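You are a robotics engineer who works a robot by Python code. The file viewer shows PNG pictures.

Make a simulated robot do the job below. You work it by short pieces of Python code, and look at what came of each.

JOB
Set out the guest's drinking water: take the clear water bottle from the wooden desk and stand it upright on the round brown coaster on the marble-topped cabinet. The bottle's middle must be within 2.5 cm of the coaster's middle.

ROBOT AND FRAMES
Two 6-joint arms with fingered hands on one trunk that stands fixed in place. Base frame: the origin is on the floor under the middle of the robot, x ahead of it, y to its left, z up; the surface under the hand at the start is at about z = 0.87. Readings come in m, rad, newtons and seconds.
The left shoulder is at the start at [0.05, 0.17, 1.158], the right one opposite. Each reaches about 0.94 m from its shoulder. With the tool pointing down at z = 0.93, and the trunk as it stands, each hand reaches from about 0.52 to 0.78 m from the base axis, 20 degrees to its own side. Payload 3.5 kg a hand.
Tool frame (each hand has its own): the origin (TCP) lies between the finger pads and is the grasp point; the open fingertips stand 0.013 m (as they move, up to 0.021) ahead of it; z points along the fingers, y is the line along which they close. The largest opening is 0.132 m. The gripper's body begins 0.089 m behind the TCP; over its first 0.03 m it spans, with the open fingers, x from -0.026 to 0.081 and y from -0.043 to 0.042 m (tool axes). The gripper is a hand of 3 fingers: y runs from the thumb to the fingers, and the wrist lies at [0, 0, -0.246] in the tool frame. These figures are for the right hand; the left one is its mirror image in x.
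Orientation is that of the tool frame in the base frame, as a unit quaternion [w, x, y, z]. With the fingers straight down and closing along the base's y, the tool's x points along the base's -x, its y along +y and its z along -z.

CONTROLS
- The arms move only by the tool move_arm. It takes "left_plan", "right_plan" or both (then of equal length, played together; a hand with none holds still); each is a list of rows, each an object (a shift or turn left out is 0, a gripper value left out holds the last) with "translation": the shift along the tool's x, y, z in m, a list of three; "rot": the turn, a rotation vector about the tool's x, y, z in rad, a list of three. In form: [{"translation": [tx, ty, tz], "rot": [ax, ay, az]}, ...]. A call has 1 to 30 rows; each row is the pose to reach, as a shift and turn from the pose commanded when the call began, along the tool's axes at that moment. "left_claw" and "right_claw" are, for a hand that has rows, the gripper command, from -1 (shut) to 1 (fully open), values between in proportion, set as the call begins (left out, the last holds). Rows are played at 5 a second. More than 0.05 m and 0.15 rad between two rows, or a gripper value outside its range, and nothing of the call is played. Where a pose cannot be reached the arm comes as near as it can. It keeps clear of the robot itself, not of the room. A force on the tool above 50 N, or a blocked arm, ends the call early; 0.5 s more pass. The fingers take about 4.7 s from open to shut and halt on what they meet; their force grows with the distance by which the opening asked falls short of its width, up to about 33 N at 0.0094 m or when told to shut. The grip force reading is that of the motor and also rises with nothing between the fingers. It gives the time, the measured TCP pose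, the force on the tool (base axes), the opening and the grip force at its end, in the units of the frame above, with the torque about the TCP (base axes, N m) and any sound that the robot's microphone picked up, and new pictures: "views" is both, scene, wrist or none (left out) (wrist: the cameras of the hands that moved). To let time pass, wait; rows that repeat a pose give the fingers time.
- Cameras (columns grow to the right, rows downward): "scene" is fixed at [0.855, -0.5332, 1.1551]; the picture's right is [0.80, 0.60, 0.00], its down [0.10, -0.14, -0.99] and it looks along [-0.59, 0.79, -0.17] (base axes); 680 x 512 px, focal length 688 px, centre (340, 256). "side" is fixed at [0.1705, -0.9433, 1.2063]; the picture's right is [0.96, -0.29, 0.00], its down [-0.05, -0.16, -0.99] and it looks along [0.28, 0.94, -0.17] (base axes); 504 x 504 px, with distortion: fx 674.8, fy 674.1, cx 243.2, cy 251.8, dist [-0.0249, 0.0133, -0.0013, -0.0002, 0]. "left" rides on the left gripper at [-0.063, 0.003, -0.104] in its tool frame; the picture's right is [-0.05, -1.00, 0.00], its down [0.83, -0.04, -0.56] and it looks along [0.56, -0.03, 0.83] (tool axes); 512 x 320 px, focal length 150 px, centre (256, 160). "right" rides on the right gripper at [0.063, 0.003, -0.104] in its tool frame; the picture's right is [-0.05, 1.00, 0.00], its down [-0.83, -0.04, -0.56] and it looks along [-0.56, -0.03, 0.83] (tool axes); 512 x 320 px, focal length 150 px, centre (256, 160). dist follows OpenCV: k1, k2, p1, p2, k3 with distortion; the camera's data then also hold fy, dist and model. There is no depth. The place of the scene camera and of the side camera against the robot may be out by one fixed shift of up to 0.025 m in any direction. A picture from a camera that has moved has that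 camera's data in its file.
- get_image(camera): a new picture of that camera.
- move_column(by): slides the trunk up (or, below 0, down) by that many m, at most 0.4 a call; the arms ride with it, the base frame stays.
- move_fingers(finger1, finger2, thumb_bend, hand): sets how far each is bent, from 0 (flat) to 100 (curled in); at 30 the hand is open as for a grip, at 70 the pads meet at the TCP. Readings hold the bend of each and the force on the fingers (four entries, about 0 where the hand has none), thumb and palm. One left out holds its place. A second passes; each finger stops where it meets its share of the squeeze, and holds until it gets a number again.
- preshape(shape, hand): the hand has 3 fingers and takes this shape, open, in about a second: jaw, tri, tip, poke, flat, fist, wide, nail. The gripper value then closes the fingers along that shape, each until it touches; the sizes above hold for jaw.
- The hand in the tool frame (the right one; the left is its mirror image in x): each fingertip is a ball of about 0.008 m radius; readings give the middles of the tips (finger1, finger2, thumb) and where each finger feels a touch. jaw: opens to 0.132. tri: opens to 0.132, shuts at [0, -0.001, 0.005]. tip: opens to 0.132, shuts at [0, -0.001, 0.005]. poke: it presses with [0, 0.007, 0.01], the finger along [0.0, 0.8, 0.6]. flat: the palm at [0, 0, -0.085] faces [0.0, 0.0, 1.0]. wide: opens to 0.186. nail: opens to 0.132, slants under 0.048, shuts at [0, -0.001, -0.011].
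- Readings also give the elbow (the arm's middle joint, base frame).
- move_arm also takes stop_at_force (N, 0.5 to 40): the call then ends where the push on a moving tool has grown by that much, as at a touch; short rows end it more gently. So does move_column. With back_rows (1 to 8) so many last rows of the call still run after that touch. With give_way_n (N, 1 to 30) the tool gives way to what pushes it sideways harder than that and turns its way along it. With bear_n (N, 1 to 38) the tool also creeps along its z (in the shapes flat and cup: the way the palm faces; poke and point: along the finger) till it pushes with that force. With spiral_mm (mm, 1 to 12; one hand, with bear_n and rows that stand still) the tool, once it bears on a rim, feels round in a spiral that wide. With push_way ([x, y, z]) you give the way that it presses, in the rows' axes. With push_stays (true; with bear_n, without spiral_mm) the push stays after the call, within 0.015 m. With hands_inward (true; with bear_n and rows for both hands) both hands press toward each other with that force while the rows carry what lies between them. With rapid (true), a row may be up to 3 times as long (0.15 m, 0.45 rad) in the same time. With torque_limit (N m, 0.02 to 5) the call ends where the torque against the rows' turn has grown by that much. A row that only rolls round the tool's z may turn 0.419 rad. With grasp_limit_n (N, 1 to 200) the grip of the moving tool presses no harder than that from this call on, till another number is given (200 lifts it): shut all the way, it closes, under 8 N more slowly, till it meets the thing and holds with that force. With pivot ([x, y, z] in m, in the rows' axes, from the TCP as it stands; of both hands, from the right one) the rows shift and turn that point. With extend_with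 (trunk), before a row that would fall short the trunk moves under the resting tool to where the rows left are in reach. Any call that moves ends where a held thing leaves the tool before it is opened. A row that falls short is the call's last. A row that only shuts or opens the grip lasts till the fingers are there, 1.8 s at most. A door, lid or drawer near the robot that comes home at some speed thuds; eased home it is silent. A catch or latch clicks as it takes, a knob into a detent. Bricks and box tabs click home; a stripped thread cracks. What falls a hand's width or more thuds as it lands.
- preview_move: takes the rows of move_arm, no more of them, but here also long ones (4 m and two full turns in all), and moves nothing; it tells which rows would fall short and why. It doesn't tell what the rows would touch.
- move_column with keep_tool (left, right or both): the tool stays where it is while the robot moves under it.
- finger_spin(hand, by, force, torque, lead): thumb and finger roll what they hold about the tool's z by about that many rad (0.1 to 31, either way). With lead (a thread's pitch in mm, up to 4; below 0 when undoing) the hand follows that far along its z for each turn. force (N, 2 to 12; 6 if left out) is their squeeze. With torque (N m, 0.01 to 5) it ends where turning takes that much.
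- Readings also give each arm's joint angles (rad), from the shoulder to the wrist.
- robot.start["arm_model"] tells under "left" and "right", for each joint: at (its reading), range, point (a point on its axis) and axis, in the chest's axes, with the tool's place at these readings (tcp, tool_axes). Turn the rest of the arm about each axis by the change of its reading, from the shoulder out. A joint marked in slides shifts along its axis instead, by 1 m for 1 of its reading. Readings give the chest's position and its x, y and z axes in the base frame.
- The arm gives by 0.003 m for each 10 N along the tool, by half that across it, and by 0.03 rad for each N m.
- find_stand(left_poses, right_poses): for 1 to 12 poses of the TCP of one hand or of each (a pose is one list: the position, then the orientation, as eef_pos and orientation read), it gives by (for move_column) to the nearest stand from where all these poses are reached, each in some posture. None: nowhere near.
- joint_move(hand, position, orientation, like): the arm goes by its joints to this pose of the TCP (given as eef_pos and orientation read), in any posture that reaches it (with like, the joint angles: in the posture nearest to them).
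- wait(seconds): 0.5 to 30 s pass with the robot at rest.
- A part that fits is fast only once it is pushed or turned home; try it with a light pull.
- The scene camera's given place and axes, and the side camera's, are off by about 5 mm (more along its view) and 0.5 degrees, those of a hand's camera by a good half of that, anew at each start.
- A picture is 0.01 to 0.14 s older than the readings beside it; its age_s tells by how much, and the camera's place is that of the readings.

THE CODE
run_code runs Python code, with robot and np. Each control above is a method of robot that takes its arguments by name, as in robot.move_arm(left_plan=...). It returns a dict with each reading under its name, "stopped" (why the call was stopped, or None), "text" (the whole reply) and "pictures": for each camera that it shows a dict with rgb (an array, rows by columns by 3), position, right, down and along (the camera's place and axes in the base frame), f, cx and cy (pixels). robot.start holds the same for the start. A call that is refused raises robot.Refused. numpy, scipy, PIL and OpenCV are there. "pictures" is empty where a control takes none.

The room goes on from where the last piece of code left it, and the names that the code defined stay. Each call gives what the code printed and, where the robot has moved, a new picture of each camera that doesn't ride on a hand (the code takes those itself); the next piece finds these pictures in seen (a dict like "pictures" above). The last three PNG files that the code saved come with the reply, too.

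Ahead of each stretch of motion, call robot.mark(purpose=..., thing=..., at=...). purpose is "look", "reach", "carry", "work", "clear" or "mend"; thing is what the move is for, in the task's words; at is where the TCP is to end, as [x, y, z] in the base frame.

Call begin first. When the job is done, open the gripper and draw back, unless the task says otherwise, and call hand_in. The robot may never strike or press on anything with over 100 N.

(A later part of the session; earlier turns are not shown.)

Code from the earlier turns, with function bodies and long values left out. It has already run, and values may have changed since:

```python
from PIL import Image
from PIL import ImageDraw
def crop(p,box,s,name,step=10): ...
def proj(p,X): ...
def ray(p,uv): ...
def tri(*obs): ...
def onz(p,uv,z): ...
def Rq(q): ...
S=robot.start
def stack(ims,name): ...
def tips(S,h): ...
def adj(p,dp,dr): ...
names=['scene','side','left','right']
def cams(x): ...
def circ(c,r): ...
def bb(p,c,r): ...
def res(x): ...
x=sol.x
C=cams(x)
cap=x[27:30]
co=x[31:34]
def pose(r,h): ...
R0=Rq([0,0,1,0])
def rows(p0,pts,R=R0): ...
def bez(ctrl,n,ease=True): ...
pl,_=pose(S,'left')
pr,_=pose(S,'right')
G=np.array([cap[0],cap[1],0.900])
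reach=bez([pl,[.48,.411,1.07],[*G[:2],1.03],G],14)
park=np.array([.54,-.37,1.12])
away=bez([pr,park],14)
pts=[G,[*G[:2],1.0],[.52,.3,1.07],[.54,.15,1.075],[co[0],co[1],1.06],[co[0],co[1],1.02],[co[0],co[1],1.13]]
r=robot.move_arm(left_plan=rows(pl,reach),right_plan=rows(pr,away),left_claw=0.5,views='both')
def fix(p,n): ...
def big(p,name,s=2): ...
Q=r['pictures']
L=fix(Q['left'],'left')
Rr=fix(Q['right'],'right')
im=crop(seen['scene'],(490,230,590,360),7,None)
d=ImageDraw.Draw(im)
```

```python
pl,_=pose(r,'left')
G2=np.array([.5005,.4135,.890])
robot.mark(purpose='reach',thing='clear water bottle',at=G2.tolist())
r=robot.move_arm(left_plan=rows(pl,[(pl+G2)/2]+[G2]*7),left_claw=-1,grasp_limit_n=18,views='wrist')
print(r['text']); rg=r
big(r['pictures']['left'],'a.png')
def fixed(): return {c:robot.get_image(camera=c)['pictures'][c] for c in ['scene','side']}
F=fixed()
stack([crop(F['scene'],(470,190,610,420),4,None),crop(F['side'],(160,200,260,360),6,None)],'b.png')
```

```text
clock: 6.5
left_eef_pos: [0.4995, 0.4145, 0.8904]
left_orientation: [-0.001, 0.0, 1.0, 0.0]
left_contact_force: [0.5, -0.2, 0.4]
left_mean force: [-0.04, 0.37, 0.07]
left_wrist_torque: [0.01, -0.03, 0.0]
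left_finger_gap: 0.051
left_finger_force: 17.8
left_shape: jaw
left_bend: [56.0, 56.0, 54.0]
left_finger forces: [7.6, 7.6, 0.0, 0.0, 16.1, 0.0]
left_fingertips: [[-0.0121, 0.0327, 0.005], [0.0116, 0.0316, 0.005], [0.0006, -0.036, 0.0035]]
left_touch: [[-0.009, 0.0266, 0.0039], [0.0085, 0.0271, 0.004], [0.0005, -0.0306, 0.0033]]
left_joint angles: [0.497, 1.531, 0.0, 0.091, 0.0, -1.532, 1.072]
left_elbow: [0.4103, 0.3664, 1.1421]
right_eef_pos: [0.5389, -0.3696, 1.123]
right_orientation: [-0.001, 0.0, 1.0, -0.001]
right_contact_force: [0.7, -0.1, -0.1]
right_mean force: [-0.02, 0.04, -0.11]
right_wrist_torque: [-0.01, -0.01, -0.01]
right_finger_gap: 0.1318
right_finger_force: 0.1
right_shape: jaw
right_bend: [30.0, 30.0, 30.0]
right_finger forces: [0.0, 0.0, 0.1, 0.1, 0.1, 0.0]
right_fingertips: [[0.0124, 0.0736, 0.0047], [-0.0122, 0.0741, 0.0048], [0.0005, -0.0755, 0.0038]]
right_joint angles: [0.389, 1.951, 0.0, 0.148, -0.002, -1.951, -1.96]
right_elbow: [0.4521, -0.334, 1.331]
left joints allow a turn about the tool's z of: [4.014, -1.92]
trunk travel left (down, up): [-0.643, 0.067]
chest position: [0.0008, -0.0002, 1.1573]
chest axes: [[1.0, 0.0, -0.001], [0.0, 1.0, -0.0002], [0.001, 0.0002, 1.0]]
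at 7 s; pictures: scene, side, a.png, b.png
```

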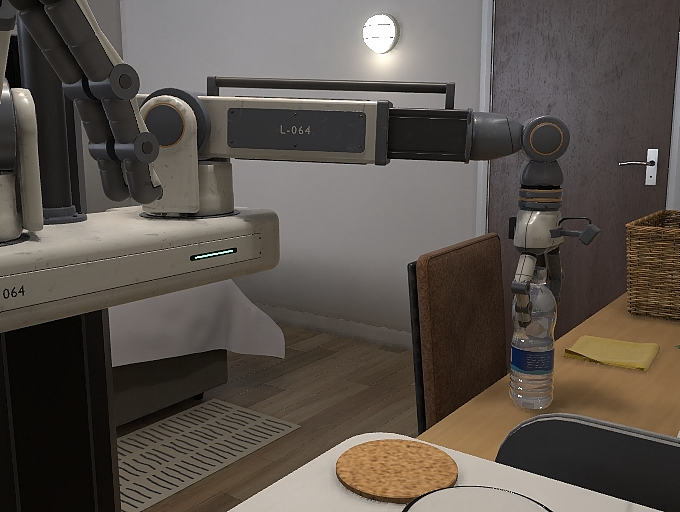

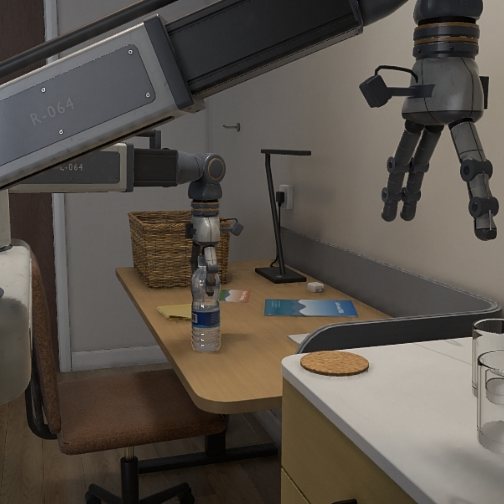

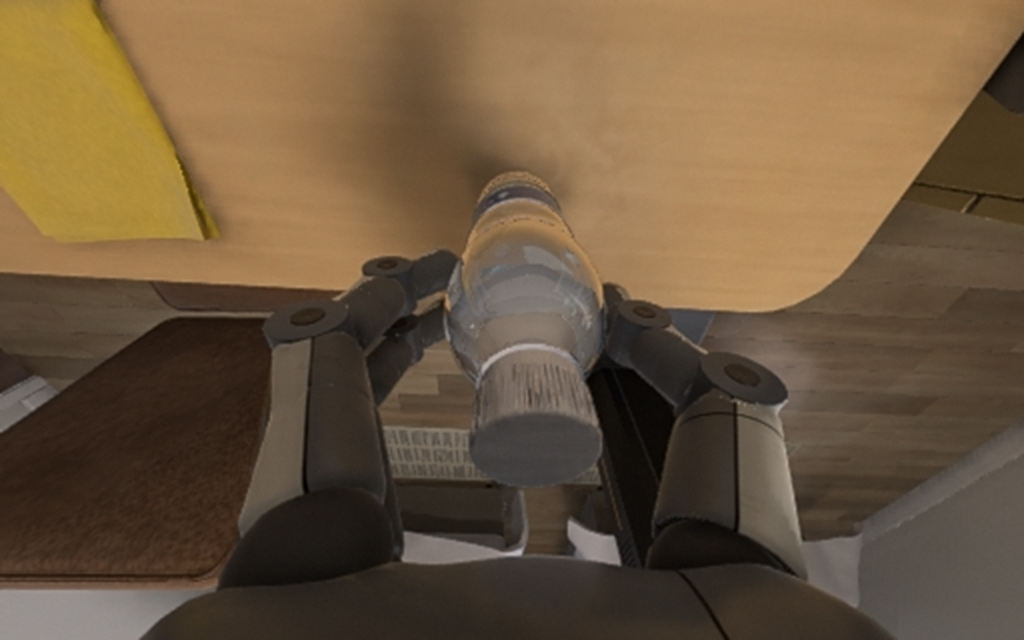

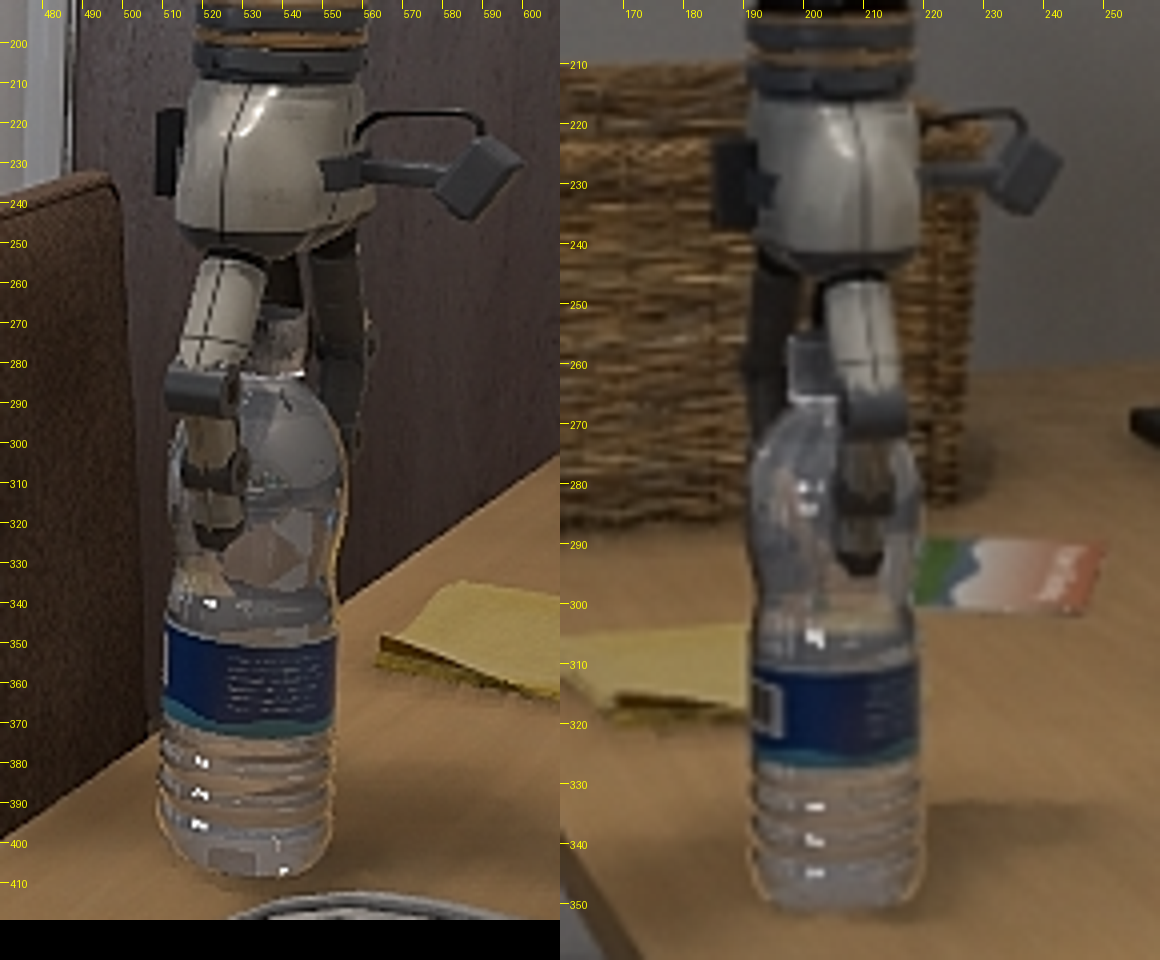

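```python
pl,_=pose(r,'left')
A=np.array([co[0],co[1]+.001,1.030])
path=bez([pl,[pl[0],pl[1],1.06],[.50,.36,1.11],[.52,.05,1.09],[A[0],A[1],1.12],A],26)
print(path, np.linalg.norm(np.diff(path,axis=0),axis=1).max())
pv=robot.preview_move(left_plan=rows(pl,path))['text']; print(pv)
assert 'every row is in reach' in pv and path[(path[:,1]<.2)&(path[:,1]>-.03),2].min()>1.056
robot.mark(purpose='carry',thing='clear water bottle',at=[A[0],A[1],1.012])
r=robot.move_arm(left_plan=rows(pl,path),views='wrist')
print(r['stopped'],r['text'])
big(r['pictures']['left'],'a.png')
RP=robot.get_image(camera='right')['pictures']['right']; big(RP,'b.png')
```

```text
[[ 0.4995  0.4145  0.8932]
 [ 0.4995  0.4144  0.9013]
 [ 0.4995  0.414   0.9142]
 [ 0.4995  0.4128  0.9314]
 [ 0.4996  0.4098  0.9525]
 [ 0.4999  0.4036  0.9765]
 [ 0.5005  0.392   1.0018]
 [ 0.5017  0.373   1.0256]
 [ 0.5036  0.3472  1.0454]
 [ 0.5061  0.3164  1.0606]
 [ 0.5093  0.2825  1.0718]
 [ 0.513   0.247   1.08  ]
 [ 0.5173  0.2106  1.0859]
 [ 0.5219  0.174   1.0899]
 [ 0.527   0.1377  1.0924]
 [ 0.5324  0.1023  1.0935]
 [ 0.5381  0.0683  1.0935]
 [ 0.544   0.0362  1.0921]
 [ 0.55    0.0064  1.0892]
 [ 0.5561 -0.0204  1.0844]
 [ 0.5618 -0.0433  1.0771]
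 [ 0.5668 -0.061   1.0664]
 [ 0.5701 -0.0712  1.053 ]
 [ 0.5715 -0.075   1.0408]
 [ 0.5718 -0.0758  1.0328]
 [ 0.5718 -0.0759  1.03  ]] 0.03712290215732077
every row is in reach
left fingertips at the last pose, as now bent (base frame): [[0.584, -0.044, 1.025], [0.56, -0.044, 1.025], [0.572, -0.112, 1.026]]
None clock: 12.9
left_eef_pos: [0.5727, -0.0757, 1.0309]
left_orientation: [-0.001, 0.0, 1.0, 0.0]
left_contact_force: [0.3, 0.4, -4.1]
left_wrist_torque: [0.0, 0.02, 0.0]
left_finger_gap: 0.0507
left_finger_force: 17.8
left_shape: jaw
left_bend: [56.0, 56.0, 54.0]
left_finger forces: [7.4, 7.8, 0.0, 0.0, 16.2, 0.0]
left_fingertips: [[-0.0121, 0.0327, 0.005], [0.0116, 0.0316, 0.005], [0.0006, -0.036, 0.0035]]
left_touch: [[-0.0086, 0.0267, 0.0039], [0.0094, 0.0265, 0.0038], [0.0, -0.0303, 0.0033]]
left_joint angles: [-0.44, 1.777, 0.0, 0.168, 0.0, -1.777, 2.011]
left_elbow: [0.4803, -0.0366, 1.2565]
right_eef_pos: [0.5393, -0.3711, 1.1212]
right_orientation: [-0.001, 0.0, 1.0, -0.001]
right_contact_force: [-0.5, -0.2, 0.1]
right_wrist_torque: [-0.01, 0.01, -0.02]
right_finger_gap: 0.1318
right_finger_force: 0.1
right_shape: jaw
right_bend: [30.0, 30.0, 30.0]
right_finger forces: [0.1, 0.0, 0.1, 0.0, 0.0, 0.0]
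right_fingertips: [[0.0124, 0.0736, 0.0047], [-0.0122, 0.0741, 0.0048], [0.0005, -0.0755, 0.0038]]
right_joint angles: [0.389, 1.951, 0.0, 0.148, -0.002, -1.951, -1.96]
right_elbow: [0.4521, -0.334, 1.331]
left joints allow a turn about the tool's z of: [4.887, -0.873]
trunk travel left (down, up): [-0.643, 0.067]
chest position: [0.0021, -0.0011, 1.1586]
chest axes: [[1.0, 0.0, -0.0012], [0.0, 1.0, 0.0006], [0.0012, -0.0006, 1.0]]
at 13 s; pictures: scene, side, a.png, b.png
```

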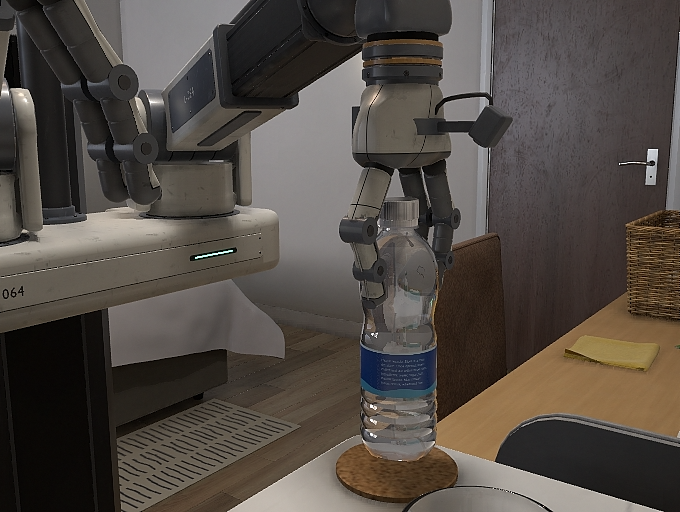

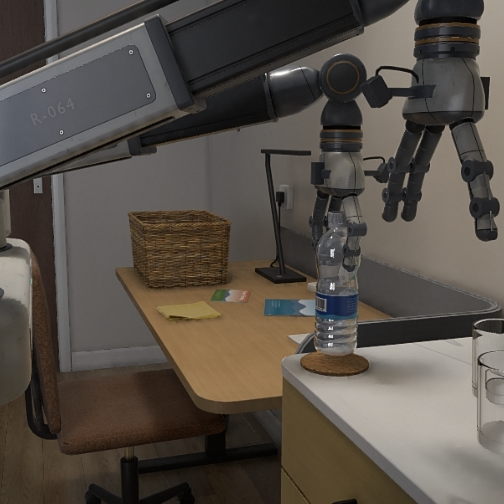

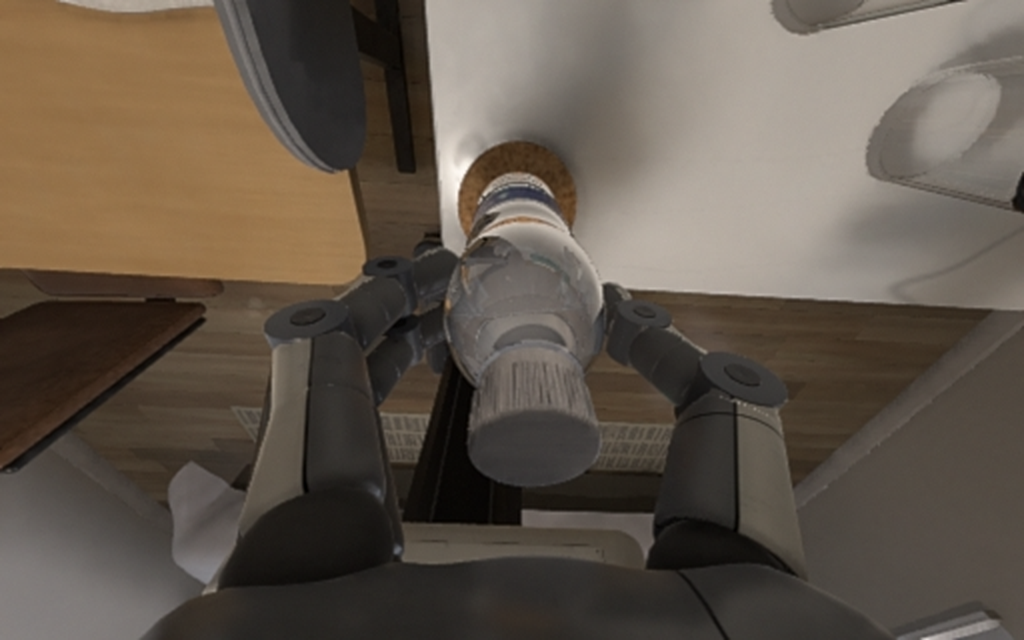

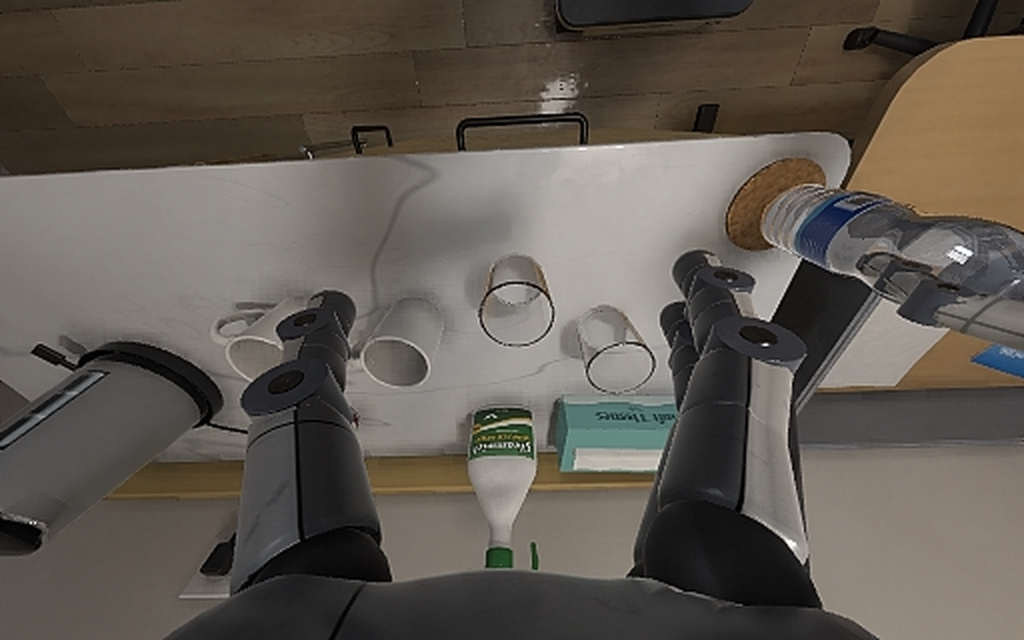

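```python
pl,_=pose(r,'left')
T=np.array([.5720,-.0760])
zs=[1.026,1.021,1.018,1.016,1.0145,1.013,1.0115,1.010,1.0085,1.007,1.0055]
robot.mark(purpose='carry',thing='clear water bottle',at=[T[0],T[1],1.012])
r=robot.move_arm(left_plan=rows(pl,[[*T,z] for z in zs]),stop_at_force=3.5,views='wrist')
print(r['stopped'],r['text'][:900])
F=fixed()
stack([crop(F['scene'],(325,390,470,510),5,None),crop(F['side'],(290,310,380,390),7,None)],'b.png')
```

```text
stopped in row 7 (left hand): the force on the tool changed by as much as was asked; the commanded pose now lies on the row's line, as far along as the tool got clock: 14.7
left_eef_pos: [0.5704, -0.0759, 1.0164]
left_orientation: [-0.001, 0.0, 1.0, 0.0]
left_contact_force: [-0.1, 0.2, -4.0]
left_wrist_torque: [0.0, 0.01, 0.0]
left_finger_gap: 0.0507
left_finger_force: 18.1
left_shape: jaw
left_bend: [56.0, 56.0, 54.0]
left_finger forces: [7.8, 8.1, 0.0, 0.0, 16.8, 0.0]
left_fingertips: [[-0.0121, 0.0327, 0.005], [0.0116, 0.0316, 0.005], [0.0006, -0.036, 0.0035]]
left_touch: [[-0.009, 0.0279, 0.004], [0.0089, 0.0265, 0.0048], [-0.0004, -0.03, 0.0033]]
left_joint angles: [-0.442, 1.752, 0.0, 0.164, 0.002, -1.754, 2.012]
left_elbow: [0.4837, -0.0341, 1.2483]
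right_eef_pos: [0.5392, -0.3711, 1.1212]
right_orientation: [-0.001, 0.0, 1.0, -0.001]
right_contact_force: [1.5, 0.8, 0.8]
right_wrist_torque: [0.02, 0.02, 0.01]
right_finger_gap: 0.1318
right_finger_force: 0.1
right_shape: jaw
right_bend: [30.0, 30.0, 30.0]
right_finger forces: [0.0, 0.0, 0.
at 15 s; pictures: scene, side, b.png
```

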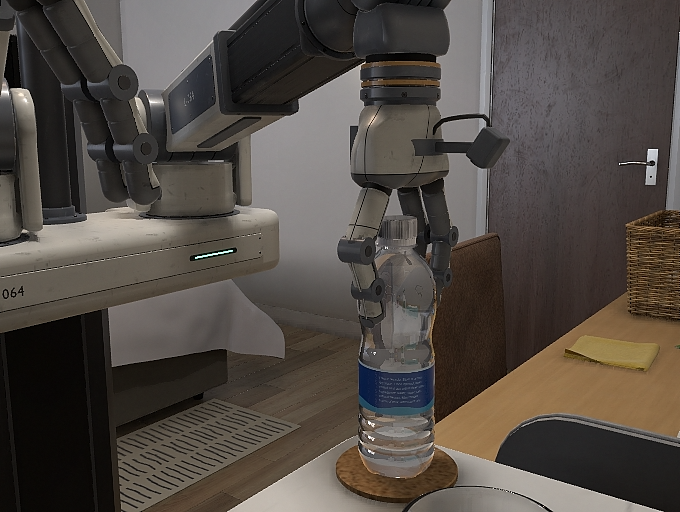

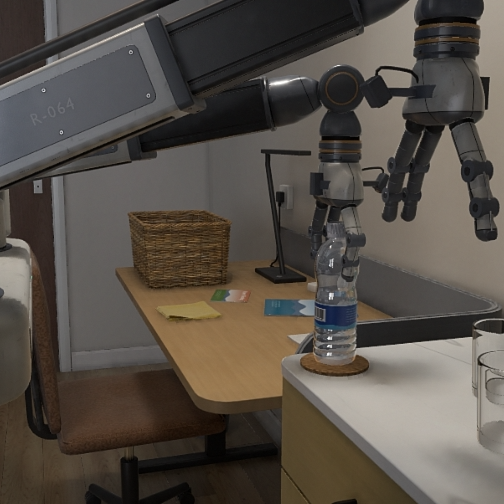

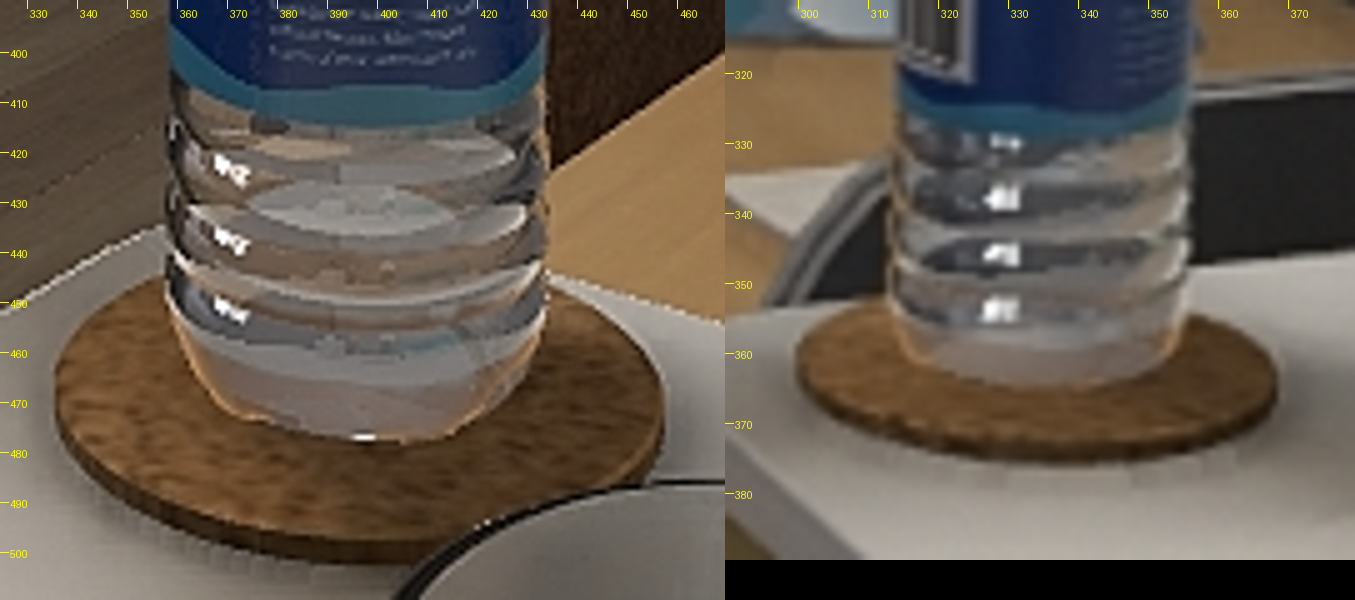

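```python
robot.mark(purpose='carry',thing='clear water bottle',at=[.5705,-.076,1.014])
r=robot.move_arm(left_plan=[{'translation':[0,0,z]} for z in (.0013,.0025)])
print(r['stopped'],r['text'][:600])
F=fixed()
stack([crop(F['scene'],(325,390,470,510),5,None),crop(F['side'],(290,310,380,390),7,None)],'b.png')
print([robot.get_image(camera='left').get('left_contact_force') for _ in range(3)])
```

```text
None clock: 15.3
left_eef_pos: [0.5708, -0.0752, 1.0159]
left_orientation: [-0.001, 0.0, 1.0, -0.001]
left_contact_force: [0.6, 0.0, 0.0]
left_wrist_torque: [-0.06, 0.02, -0.02]
left_finger_gap: 0.0507
left_finger_force: 18.1
left_shape: jaw
left_bend: [56.0, 56.0, 54.0]
left_finger forces: [7.8, 8.0, 0.0, 0.0, 16.5, 0.0]
left_fingertips: [[-0.0121, 0.0327, 0.005], [0.0116, 0.0316, 0.005], [0.0006, -0.036, 0.0035]]
left_touch: [[-0.0098, 0.027, 0.0039], [0.0082, 0.0269, 0.0039], [0.0005, -0.03, 0.0032]]
left_joint angles: [-0.44, 1.752, 0.0, 0.164, 0.003, -1.751, 2.011]
left_elbow: [0.4806, -0.0319
[None, None, None]
at 15 s; pictures: scene, side, b.png
```

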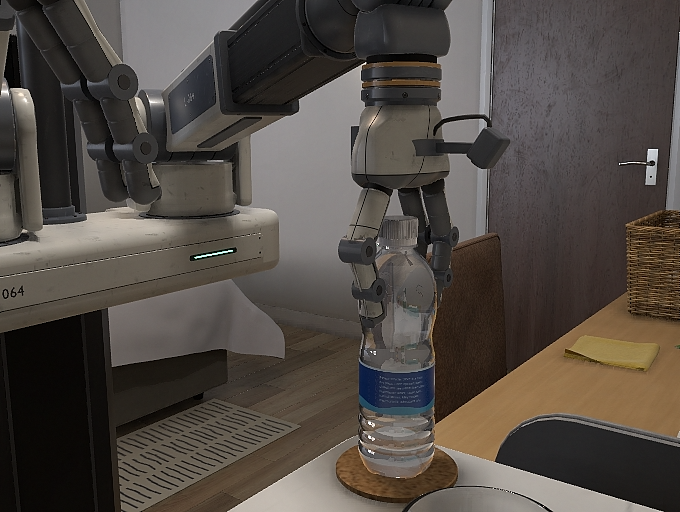

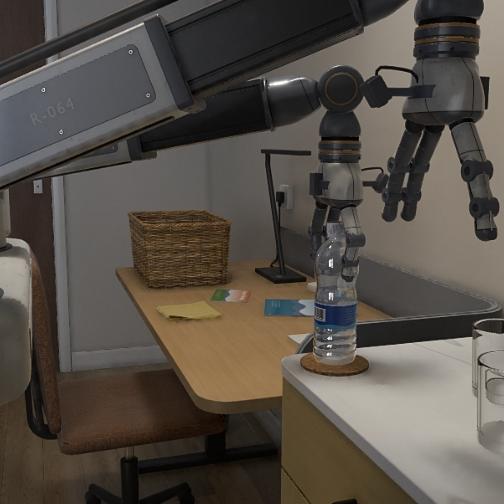

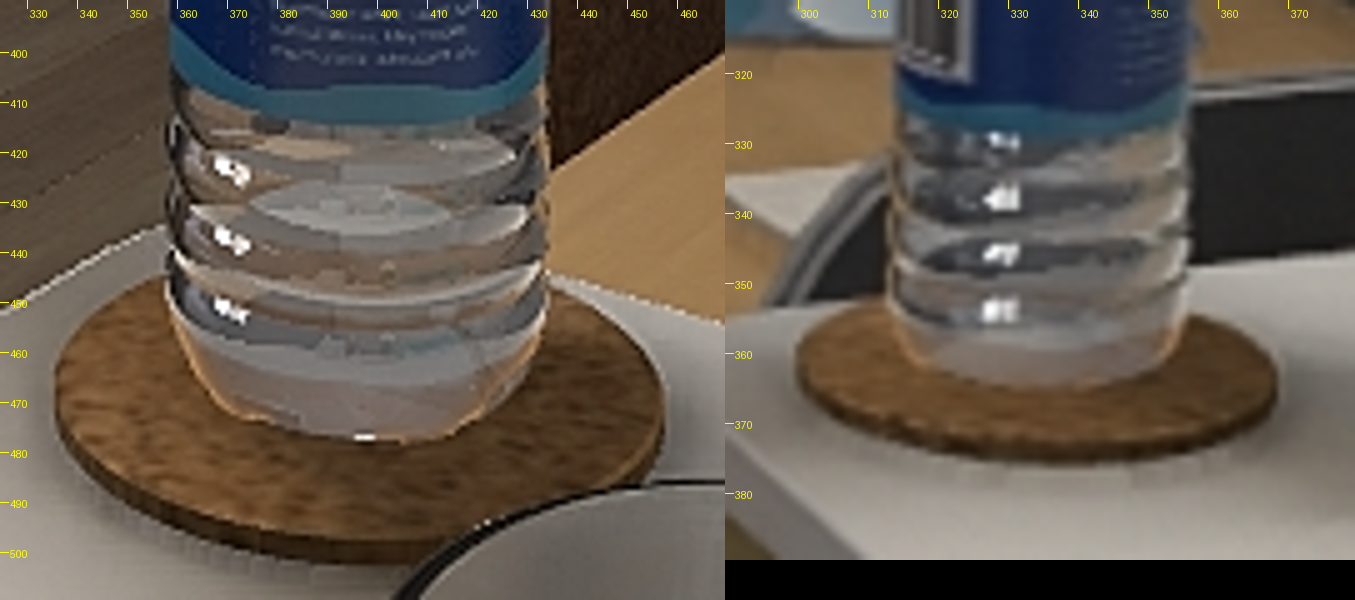

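```python
pl,_=pose(r,'left')
E=np.array([.58,.07,1.14])
out=bez([pl,[pl[0],pl[1],1.13],[pl[0],pl[1],1.15],E],13)
print(out)
pv=robot.preview_move(left_plan=rows(pl,out))['text']; print(pv)
assert 'every row is in reach' in pv
robot.mark(purpose='clear',thing='clear water bottle',at=E.tolist())
r=robot.move_arm(left_plan=[{'translation':[0,0,0]}],left_claw=0.5)
print(r['stopped'],r['left_finger_gap'],r['left_finger forces'],r['clock'])
assert r['left_finger_gap']>.085
r=robot.move_arm(left_plan=rows(pl,out),left_claw=1,views='wrist')
print(r['stopped'],r['text'][:500])
F=fixed()
stack([crop(F['scene'],(325,200,470,510),3,None,20),crop(F['side'],(290,210,380,390),5,None,20)],'b.png')
big(r['pictures']['left'],'a.png'); big(robot.get_image(camera='right')['pictures']['right'],'c.png')
```

```text
[[ 0.5708 -0.0752  1.02  ]
 [ 0.5708 -0.0752  1.0314]
 [ 0.5708 -0.075   1.0489]
 [ 0.5709 -0.0742  1.0709]
 [ 0.5711 -0.071   1.0961]
 [ 0.5718 -0.0602  1.121 ]
 [ 0.5732 -0.037   1.1362]
 [ 0.5749 -0.0102  1.1412]
 [ 0.5765  0.0151  1.1423]
 [ 0.5779  0.0372  1.1418]
 [ 0.579   0.0545  1.141 ]
 [ 0.5797  0.0659  1.1403]
 [ 0.58    0.07    1.14  ]]
every row is in reach
left fingertips at the last pose, as now bent (base frame): [[0.592, 0.101, 1.133], [0.568, 0.101, 1.133], [0.58, 0.033, 1.134]]
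None 0.0981 [0.1, 0.0, 0.0, 0.0, 0.0, 0.0] 17.3
None clock: 20.6
left_eef_pos: [0.5811, 0.0695, 1.138]
left_orientation: [-0.001, 0.0, 1.0, 0.0]
left_contact_force: [-0.1, 0.1, 0.2]
left_wrist_torque: [-0.05, 0.02, -0.03]
left_finger_gap: 0.1311
left_finger_force: 0.1
left_shape: jaw
left_bend: [30.0, 30.0, 31.0]
left_finger forces: [0.1, 0.1, 0.0, 0.0, 0.0, 0.0]
left_fingertips: [[-0.0125, 0.075, 0.0049], [0.012, 0.0736, 0.0052], [-0.0005, -0.0742, 0.0039]]
left_joint angles: [-0.187, 1.969, 0.0, 0.164, 0.0, -1.97, 1.758]
left_elbow: [0.4877, 0.0
at 21 s; pictures: scene, side, b.png, a.png, c.png
```

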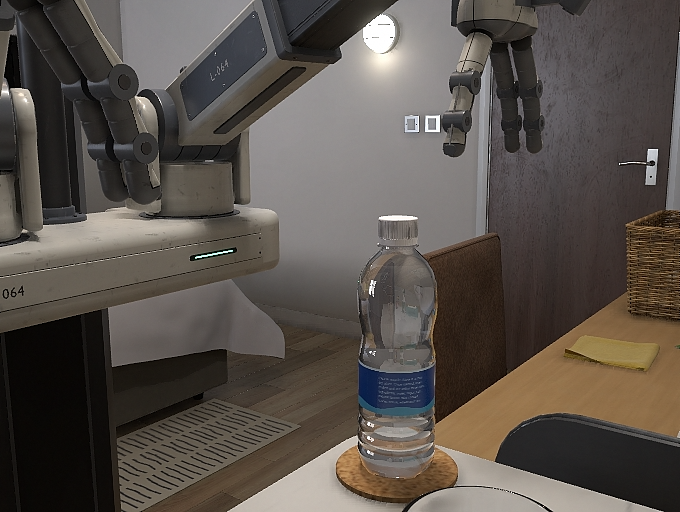

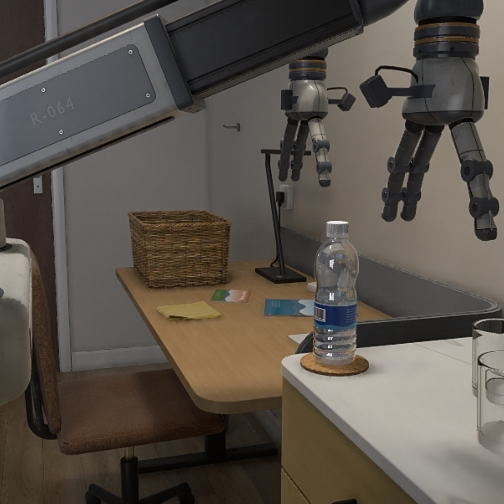

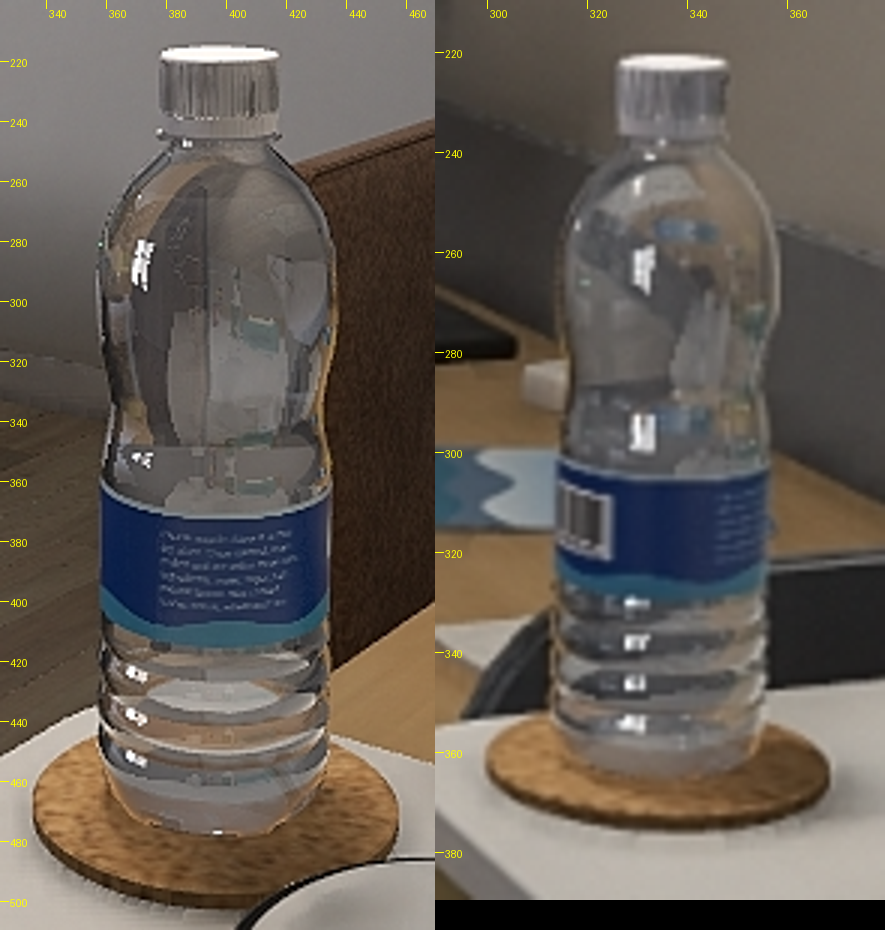

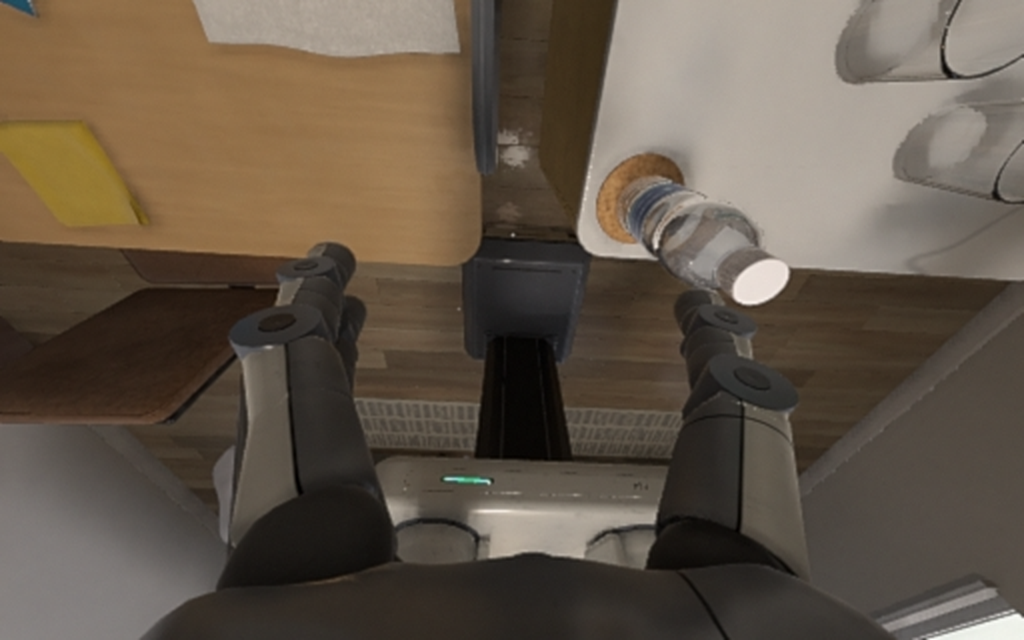

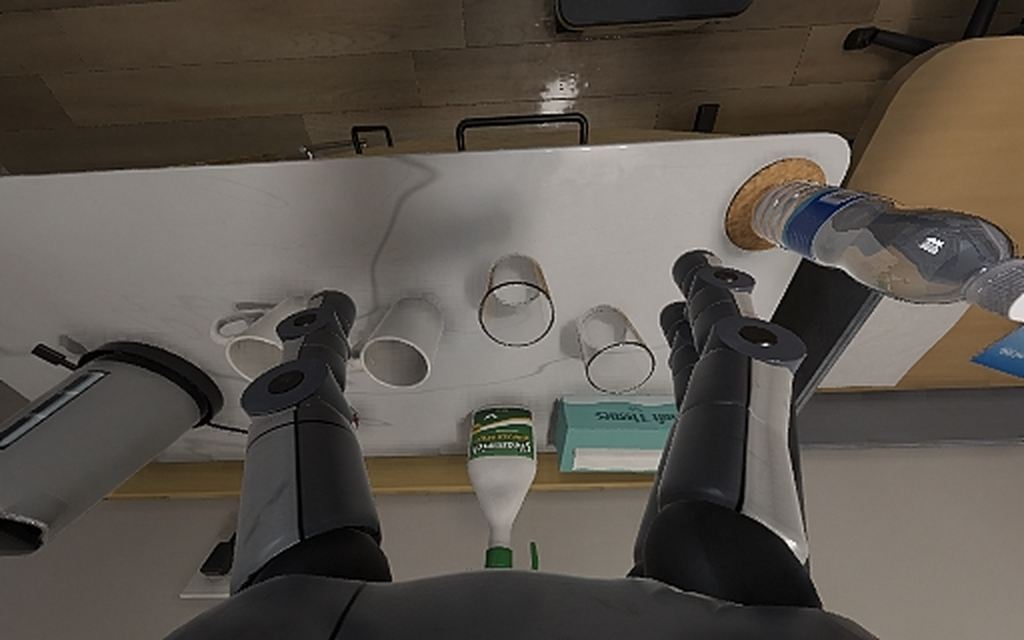

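```python
c,e=tri((C['scene'],(397.8,217.3)),(C['side'],(337.2,222.2)),(fix(r['pictures']['left'],'left'),(380,140.7)))
b,e2=tri((C['scene'],(396,447)),(C['side'],(334.3,350)))
print('cap',c,e,'offset',np.linalg.norm(c[:2]-co[:2])); print('base',b,e2,'offset',np.linalg.norm(b[:2]-co[:2]))
```

```text
cap [ 0.5709 -0.0762  1.0803] [array([0.2, 0.3]), array([-0.2, -0. ]), array([ 0.2, -0. ])] offset 0.001128221976494486
base [ 0.5718 -0.0772  0.8925] [array([ 0.1, -0.5]), array([0.1, 0.3])] offset 0.0003288083095066723
at 21 s; pictures: none, as the robot has not moved
```

Request:
hand_in()

```text
Handed in.
```

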